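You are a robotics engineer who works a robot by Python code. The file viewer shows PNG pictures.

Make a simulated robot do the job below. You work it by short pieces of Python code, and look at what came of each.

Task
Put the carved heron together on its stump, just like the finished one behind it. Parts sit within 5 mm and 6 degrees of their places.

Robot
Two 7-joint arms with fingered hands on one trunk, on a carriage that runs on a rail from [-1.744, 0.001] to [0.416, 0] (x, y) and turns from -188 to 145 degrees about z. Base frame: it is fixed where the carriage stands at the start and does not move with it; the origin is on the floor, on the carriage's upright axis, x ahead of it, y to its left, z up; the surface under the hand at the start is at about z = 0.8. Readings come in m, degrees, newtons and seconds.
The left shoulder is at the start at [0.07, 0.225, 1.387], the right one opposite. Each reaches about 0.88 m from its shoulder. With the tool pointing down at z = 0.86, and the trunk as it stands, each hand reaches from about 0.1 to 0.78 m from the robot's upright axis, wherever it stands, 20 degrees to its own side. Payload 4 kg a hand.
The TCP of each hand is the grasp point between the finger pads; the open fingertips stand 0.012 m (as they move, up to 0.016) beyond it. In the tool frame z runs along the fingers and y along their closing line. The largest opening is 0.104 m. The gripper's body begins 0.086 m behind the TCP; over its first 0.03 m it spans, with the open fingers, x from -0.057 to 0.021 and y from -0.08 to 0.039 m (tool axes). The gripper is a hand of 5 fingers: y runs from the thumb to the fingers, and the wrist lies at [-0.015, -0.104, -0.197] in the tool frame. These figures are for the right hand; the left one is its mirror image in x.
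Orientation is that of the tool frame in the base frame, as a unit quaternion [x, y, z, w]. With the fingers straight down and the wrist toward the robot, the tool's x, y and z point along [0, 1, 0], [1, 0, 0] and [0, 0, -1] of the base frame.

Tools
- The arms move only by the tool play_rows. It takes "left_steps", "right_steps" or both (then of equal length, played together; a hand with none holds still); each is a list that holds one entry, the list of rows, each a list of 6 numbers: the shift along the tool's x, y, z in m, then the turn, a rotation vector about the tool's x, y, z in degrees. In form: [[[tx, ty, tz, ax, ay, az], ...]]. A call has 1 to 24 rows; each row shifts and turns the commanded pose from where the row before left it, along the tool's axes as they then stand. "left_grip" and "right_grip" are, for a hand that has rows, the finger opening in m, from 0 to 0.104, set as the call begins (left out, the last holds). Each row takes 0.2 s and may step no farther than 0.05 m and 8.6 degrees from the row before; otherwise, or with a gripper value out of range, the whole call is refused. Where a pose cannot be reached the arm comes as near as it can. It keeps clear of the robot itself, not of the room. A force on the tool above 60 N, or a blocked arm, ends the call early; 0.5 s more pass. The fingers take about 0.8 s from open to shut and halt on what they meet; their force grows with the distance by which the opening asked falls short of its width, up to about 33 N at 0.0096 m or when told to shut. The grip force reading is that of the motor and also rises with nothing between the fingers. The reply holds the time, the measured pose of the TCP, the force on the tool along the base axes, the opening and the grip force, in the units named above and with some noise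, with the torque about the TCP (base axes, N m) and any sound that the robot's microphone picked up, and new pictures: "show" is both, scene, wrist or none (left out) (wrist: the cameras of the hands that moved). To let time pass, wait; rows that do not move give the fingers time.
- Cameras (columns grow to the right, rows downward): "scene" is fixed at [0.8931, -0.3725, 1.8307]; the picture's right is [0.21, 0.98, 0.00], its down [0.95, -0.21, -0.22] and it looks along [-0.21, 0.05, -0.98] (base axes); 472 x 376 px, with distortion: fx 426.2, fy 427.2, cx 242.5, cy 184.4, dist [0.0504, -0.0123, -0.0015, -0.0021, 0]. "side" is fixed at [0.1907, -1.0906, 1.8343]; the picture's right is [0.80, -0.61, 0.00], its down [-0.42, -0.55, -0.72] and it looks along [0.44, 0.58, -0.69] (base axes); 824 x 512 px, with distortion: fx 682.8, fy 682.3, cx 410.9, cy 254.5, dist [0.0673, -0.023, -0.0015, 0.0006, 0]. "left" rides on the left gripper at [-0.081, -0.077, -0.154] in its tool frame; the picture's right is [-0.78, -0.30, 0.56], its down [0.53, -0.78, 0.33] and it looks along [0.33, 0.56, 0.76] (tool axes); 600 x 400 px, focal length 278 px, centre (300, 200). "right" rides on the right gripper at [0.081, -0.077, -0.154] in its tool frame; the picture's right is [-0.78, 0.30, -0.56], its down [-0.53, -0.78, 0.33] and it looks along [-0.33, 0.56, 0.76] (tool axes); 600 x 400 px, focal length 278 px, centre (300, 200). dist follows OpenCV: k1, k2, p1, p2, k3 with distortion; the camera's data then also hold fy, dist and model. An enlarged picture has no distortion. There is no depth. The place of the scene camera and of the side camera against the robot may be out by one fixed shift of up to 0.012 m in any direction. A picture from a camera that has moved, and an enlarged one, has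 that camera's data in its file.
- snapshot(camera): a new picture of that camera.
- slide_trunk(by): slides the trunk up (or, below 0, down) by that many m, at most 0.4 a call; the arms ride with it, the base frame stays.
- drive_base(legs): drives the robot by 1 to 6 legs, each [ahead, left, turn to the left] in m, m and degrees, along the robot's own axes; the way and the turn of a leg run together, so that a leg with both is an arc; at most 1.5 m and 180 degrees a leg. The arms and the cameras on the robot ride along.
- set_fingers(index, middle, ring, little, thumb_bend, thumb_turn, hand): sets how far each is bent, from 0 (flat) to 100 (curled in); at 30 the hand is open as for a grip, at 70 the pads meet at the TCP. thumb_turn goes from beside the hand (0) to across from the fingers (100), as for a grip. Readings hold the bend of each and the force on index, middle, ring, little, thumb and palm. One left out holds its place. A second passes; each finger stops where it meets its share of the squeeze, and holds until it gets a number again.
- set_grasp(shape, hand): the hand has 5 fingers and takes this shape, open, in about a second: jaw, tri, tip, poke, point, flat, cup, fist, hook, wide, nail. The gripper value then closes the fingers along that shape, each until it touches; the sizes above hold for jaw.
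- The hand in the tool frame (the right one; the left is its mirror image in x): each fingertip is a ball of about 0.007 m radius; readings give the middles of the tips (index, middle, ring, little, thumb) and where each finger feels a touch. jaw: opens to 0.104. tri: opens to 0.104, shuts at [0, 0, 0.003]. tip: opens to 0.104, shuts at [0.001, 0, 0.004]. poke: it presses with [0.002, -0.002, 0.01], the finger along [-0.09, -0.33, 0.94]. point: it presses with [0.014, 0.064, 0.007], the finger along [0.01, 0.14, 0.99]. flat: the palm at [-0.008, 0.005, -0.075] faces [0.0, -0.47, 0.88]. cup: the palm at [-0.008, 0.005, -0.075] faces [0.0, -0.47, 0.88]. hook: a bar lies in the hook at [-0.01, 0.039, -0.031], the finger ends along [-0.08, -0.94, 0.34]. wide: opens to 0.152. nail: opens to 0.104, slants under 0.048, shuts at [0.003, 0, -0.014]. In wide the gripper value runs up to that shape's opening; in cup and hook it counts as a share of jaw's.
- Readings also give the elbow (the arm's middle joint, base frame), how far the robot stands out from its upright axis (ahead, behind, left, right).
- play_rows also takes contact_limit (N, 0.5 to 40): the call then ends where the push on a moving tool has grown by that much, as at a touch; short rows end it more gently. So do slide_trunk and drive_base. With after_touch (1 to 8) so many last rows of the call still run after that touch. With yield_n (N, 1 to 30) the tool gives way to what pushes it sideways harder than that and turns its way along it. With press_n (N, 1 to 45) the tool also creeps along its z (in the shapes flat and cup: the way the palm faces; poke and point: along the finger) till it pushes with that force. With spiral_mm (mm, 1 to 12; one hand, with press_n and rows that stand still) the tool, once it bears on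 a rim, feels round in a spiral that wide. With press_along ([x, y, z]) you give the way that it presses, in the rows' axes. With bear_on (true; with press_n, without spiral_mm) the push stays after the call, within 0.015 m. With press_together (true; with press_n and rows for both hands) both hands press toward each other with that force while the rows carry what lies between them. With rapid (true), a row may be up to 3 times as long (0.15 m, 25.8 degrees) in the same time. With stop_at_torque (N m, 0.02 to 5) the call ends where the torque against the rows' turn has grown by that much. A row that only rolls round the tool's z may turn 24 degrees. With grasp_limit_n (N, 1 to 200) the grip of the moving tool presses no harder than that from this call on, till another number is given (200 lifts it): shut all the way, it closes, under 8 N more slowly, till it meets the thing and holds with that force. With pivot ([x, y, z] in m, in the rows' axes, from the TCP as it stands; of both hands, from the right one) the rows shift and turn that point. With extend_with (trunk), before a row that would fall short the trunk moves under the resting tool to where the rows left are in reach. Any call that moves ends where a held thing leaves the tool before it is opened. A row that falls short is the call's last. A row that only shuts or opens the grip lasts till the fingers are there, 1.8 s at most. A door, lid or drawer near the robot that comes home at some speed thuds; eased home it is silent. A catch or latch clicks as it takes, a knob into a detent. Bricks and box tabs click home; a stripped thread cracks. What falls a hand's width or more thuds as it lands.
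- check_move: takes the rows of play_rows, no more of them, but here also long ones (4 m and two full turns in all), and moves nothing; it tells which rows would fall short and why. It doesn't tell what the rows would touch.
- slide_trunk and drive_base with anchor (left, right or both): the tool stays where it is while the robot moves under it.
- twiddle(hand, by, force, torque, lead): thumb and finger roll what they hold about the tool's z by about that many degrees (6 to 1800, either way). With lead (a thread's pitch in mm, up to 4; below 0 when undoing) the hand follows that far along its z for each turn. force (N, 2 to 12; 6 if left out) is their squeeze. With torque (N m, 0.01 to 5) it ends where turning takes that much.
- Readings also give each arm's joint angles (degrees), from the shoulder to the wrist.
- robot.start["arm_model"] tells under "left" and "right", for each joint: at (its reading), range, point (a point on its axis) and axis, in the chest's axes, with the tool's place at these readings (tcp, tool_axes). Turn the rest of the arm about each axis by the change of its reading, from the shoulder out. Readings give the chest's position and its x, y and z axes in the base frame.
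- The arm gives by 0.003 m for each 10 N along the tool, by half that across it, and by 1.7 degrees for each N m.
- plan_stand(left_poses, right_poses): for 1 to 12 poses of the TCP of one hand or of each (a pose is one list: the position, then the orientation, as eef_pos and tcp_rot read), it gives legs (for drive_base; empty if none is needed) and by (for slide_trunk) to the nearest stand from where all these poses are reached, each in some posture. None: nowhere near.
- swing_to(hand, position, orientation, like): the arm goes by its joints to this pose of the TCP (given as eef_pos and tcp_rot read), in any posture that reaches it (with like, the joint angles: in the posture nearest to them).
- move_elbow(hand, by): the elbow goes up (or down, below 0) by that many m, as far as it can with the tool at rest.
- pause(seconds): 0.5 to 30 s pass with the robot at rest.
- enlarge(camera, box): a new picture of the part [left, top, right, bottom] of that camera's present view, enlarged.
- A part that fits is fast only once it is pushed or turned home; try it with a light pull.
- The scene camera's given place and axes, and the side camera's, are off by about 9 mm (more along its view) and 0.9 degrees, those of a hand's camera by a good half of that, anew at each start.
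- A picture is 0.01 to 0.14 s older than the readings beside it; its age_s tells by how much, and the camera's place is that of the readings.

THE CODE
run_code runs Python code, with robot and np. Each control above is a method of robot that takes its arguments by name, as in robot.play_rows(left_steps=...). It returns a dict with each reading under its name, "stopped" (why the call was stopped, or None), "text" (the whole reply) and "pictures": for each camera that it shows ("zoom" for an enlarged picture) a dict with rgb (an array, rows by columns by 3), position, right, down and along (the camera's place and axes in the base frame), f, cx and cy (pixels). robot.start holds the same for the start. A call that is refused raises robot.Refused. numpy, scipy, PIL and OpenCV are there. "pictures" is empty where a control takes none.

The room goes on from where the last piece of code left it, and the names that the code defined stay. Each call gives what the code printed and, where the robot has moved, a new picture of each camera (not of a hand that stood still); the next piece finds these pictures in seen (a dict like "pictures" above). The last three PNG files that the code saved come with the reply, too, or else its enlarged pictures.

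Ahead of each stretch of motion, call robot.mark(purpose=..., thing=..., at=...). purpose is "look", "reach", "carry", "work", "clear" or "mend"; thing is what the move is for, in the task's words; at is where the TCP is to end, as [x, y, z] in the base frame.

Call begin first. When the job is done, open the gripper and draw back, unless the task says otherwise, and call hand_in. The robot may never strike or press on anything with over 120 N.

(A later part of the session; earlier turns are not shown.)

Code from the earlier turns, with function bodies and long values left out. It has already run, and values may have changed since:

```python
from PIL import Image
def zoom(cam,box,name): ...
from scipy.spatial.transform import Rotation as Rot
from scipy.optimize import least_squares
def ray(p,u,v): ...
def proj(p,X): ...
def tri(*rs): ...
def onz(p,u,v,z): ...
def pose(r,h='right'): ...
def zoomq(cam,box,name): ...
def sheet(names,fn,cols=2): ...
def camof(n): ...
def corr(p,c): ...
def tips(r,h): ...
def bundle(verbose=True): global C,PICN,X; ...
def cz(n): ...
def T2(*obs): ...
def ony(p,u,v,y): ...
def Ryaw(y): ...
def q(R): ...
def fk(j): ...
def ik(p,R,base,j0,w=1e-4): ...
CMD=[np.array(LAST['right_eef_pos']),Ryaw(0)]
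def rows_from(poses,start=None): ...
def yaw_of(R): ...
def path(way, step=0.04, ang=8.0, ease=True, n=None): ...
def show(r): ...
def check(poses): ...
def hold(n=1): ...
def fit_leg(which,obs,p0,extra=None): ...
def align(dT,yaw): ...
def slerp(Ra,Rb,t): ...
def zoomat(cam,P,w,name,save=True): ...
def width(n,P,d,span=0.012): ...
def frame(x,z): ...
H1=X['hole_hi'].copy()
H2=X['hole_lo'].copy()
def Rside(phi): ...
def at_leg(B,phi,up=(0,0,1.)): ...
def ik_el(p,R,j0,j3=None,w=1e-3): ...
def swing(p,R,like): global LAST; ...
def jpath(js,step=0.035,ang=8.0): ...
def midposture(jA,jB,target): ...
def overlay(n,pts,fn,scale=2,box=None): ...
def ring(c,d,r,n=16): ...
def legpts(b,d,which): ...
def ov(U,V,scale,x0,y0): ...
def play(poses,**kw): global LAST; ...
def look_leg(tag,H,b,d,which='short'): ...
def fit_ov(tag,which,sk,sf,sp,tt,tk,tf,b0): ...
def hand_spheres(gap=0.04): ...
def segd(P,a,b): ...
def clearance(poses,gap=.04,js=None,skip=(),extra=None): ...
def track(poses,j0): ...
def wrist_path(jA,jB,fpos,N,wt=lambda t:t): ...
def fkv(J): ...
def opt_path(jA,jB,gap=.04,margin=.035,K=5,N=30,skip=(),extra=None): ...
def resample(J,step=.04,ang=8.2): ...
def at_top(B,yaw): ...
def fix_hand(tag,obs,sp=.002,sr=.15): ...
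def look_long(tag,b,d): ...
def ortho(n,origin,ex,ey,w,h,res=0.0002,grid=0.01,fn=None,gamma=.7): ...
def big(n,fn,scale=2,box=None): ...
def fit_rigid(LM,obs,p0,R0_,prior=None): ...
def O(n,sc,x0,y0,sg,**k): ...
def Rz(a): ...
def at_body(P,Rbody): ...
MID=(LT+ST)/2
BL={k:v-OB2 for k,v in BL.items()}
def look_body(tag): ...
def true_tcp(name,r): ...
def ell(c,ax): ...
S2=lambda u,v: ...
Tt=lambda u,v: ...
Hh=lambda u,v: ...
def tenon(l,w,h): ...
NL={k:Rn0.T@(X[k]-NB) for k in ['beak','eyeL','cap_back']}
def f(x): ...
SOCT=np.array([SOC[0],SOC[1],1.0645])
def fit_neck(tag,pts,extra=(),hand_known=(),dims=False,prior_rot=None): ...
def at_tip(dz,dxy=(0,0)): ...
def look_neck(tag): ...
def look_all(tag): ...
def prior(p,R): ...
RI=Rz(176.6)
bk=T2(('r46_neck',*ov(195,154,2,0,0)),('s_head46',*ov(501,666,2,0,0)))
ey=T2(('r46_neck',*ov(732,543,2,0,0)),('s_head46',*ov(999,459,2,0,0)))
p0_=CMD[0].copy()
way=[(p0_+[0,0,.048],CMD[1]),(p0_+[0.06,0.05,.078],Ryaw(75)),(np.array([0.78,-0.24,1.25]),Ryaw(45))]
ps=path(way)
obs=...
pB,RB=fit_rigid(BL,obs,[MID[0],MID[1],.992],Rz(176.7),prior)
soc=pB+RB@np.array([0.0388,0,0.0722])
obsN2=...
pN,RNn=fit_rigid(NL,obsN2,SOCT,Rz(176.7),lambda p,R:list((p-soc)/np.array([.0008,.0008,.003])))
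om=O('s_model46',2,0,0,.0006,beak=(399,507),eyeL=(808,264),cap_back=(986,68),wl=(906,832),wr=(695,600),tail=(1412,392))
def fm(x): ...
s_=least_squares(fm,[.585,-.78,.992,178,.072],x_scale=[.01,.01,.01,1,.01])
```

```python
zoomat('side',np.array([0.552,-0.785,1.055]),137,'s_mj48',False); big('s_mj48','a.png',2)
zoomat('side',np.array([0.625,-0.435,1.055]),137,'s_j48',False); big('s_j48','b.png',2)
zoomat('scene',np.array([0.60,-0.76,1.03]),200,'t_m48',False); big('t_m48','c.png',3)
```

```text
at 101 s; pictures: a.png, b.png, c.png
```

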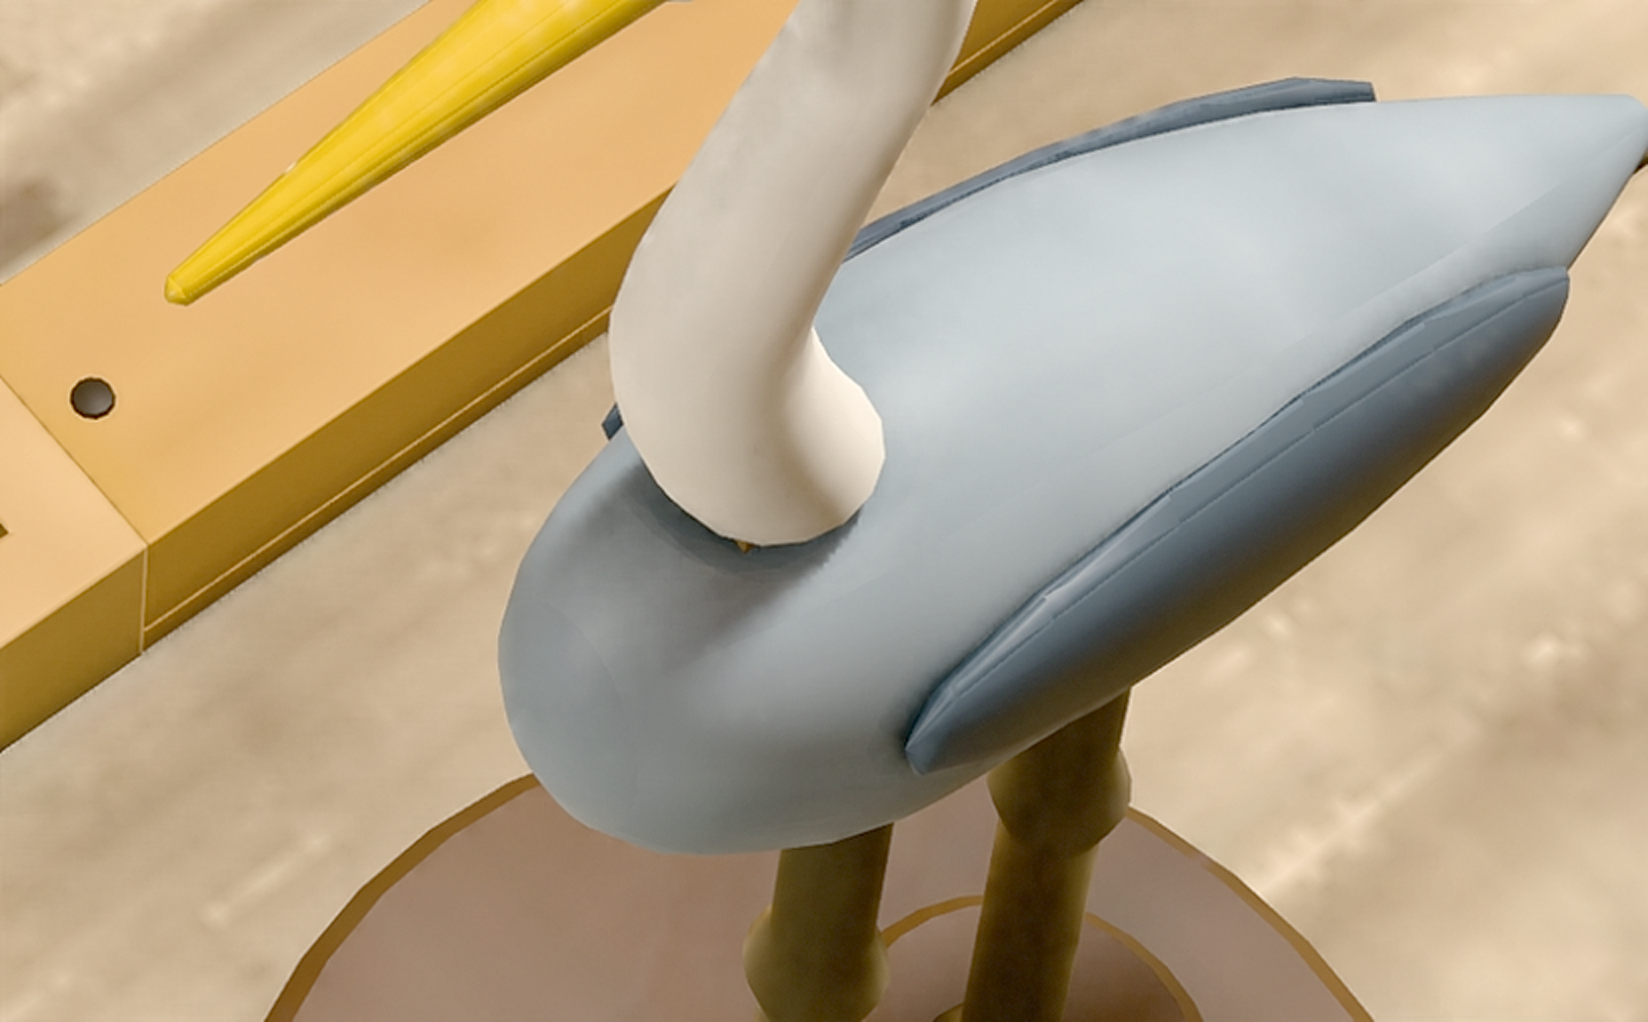

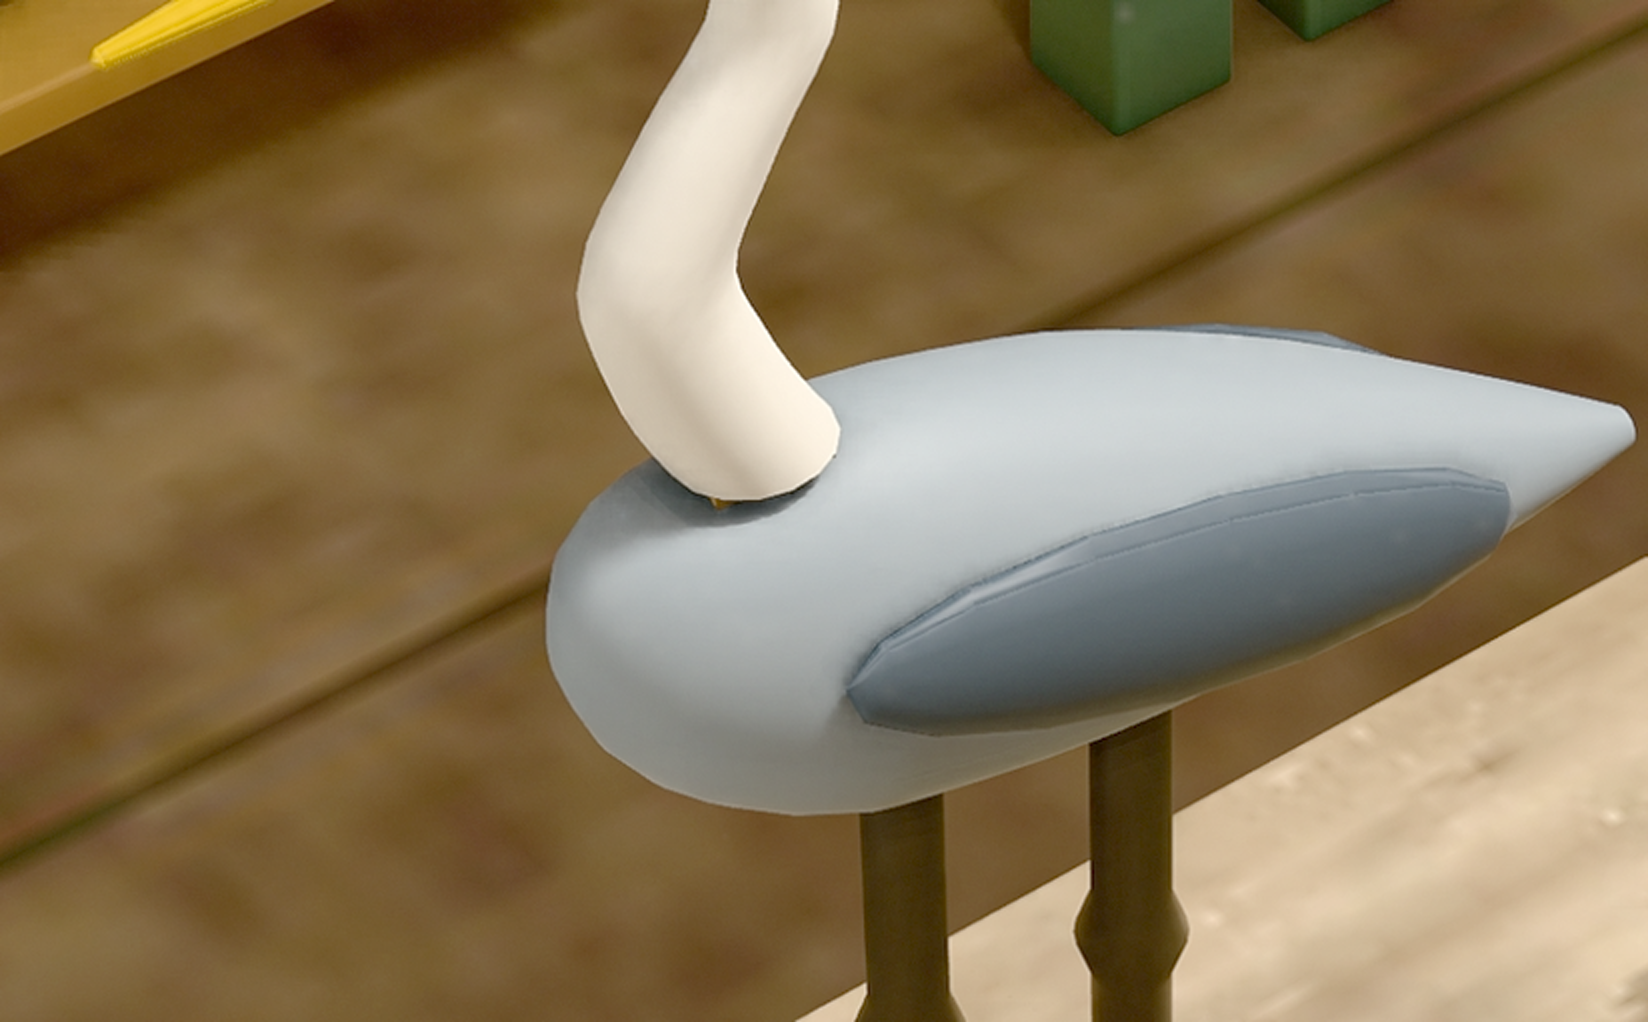

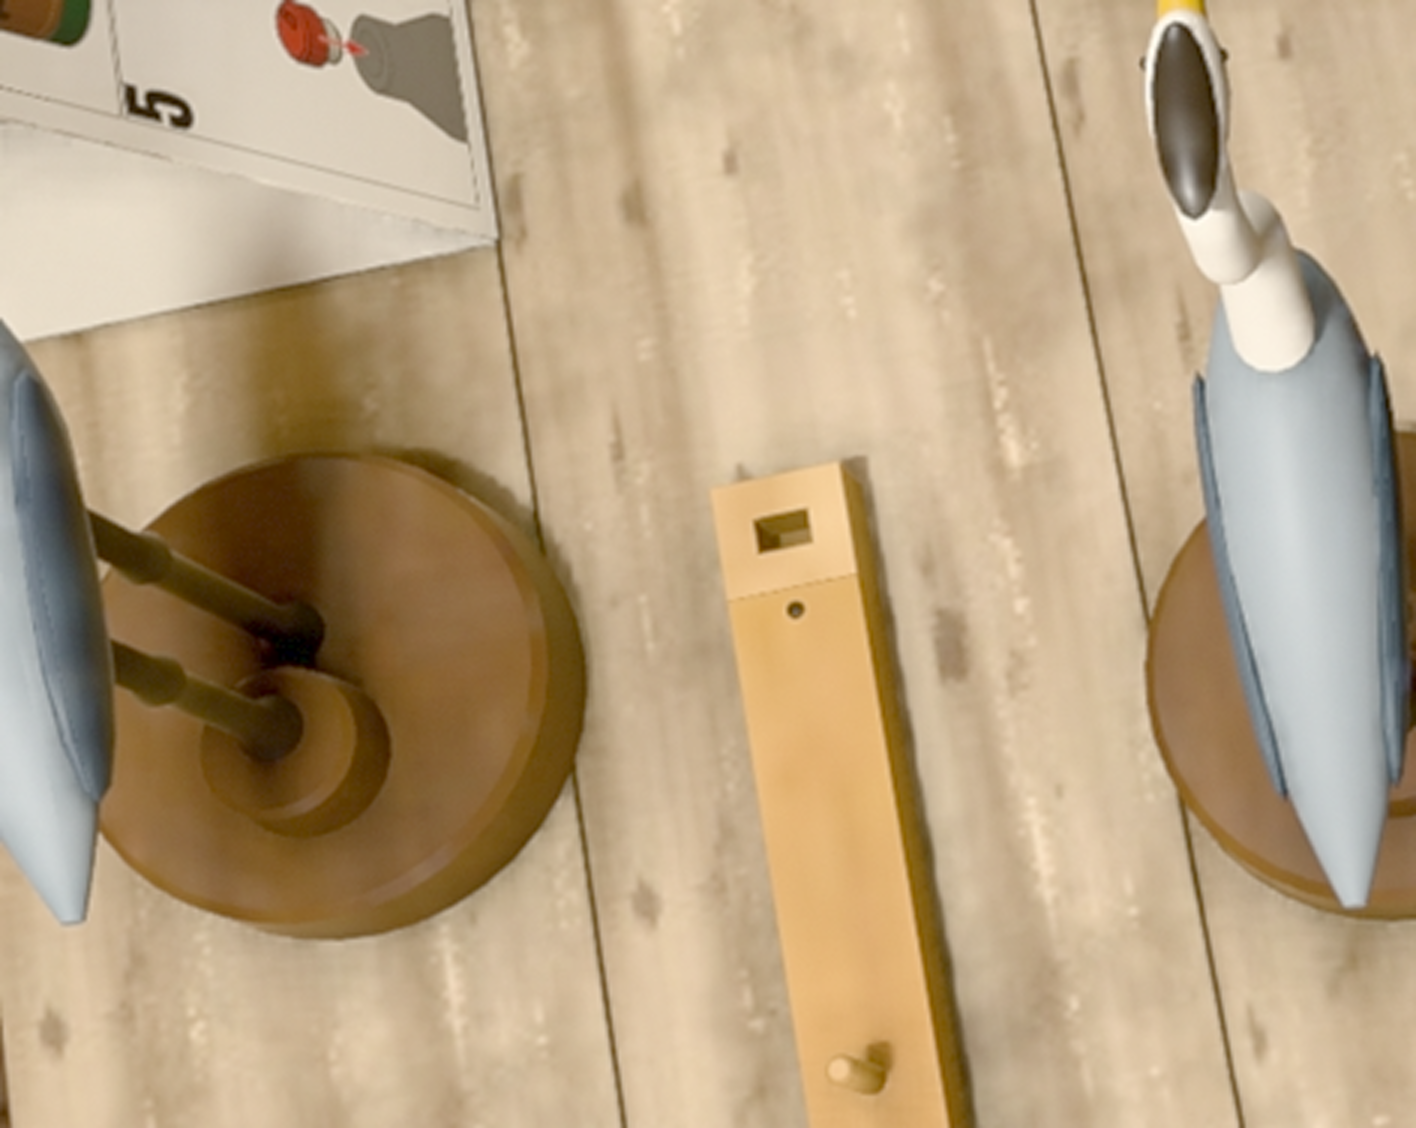

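```python
om=O('s_model46',2,0,0,.0006,eyeL=(808,264),cap_back=(986,66),tail=(1411,385))+O('s_mj48',2,0,0,.0005,beak=(174,294),wl=(905,748),wr=(603,424),a=(745,551))+O('t_m48',3,0,0,.001,tail=(70,922),wr=(20,372))
def fm(x):
    R=Rz(x[3]); out=[]
    for n,k,u,v,sg in om:
        c=cz(n); L=BL[k] if k in BL else NL[k]+np.array([x[5],0,x[4]]); P=x[:3]+R@L
        out+=list((proj(c,P)-[u,v])/c['f']*((P-c['position'])@c['along'])/sg)
    return np.array(out)
s_=least_squares(fm,[.585,-.78,.992,178,.072,.0388],x_scale=[.01,.01,.01,1,.01,.01]); print('model',s_.x,s_.fun.round(1))
print('sd',np.sqrt(np.diag(np.linalg.inv(s_.jac.T@s_.jac))))
print('mine body z',pB[2],'neck origin in body frame',RB.T@(pN-pB))
```

```text
model [  0.5868  -0.7803   0.9918 179.5122   0.0682   0.0338] [ 1.  -0.1 -0.1 -1.  -0.3  0.7 -0.6  1.1  0.8  0.2  1.1 -0.3 -1.  -0.4 -0.8 -0.1  0.9  0.4]
sd [0.0007 0.0006 0.0013 0.3132 0.0012 0.0007]
mine body z 0.9917946092101299 neck origin in body frame [ 0.0387 -0.      0.0692]
at 101 s; pictures: none, as the robot has not moved
```

```python
def fm2(x):
    R=Rz(x[3]); Rp=Rot.from_euler('y',x[5],degrees=True).as_matrix(); out=[]
    for n,k,u,v,sg in om:
        c=cz(n); L=BL[k] if k in BL else Rp@NL[k]+np.array([0.0388,0,x[4]]); P=x[:3]+R@L
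        out+=list((proj(c,P)-[u,v])/c['f']*((P-c['position'])@c['along'])/sg)
    return np.array(out)
s_=least_squares(fm2,[.585,-.78,.992,178,.072,0],x_scale=[.01,.01,.01,1,.01,1]); x=s_.x; print('model',x,s_.fun.round(1))
print('sd',np.sqrt(np.diag(np.linalg.inv(s_.jac.T@s_.jac))))
Rp=Rot.from_euler('y',x[5],degrees=True).as_matrix(); Rg_=Rz(176.7); o_=np.array([MID[0],MID[1],x[2]])
pG=o_+Rg_@np.array([0.0388,0,x[4]]); RG_=Rg_@Rp
print('neck angle off',np.degrees(Rot.from_matrix(RNn@RG_.T).as_rotvec()),np.degrees(Rot.from_matrix(RNn@RG_.T).magnitude()))
for nm_,L in {'base':np.zeros(3),'middle':np.array([.012,0,.07]),'eye':NL['eyeL'],'beak':NL['beak']}.items():
    d_=(pN+RNn@L-(pG+RG_@L))*1000; print(nm_,d_.round(1),np.linalg.norm(d_).round(1))
print('body',((pB-o_)*1000).round(1),np.degrees(Rot.from_matrix(RB@Rg_.T).as_rotvec()).round(1))
```

```text
model [  0.5866  -0.7804   0.9923 180.019    0.0679  -2.1794] [ 1.2 -0.  -0.5  0.1 -0.9  0.  -0.6 -0.1  1.1  0.2  1.1 -0.1 -0.6 -0.1 -0.5 -0.3  0.5  0.1]
sd [0.0007 0.0006 0.0013 0.2953 0.0012 0.3126]
neck angle off [ 0.2782 -1.3699 -2.5518] 2.9096212582308802
base [0.1 1.9 0.6] 2.0
middle [-1.5  2.   0.4] 2.6
eye [-3.1  2.3  0.1] 3.9
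beak [-2.3  5.1 -1.3] 5.8
body [ 0.3  0.2 -0.5] [ 0.  -0.3 -2.7]
at 101 s; pictures: none, as the robot has not moved
```

Request:
hand_in()

```text
Handed in.
```

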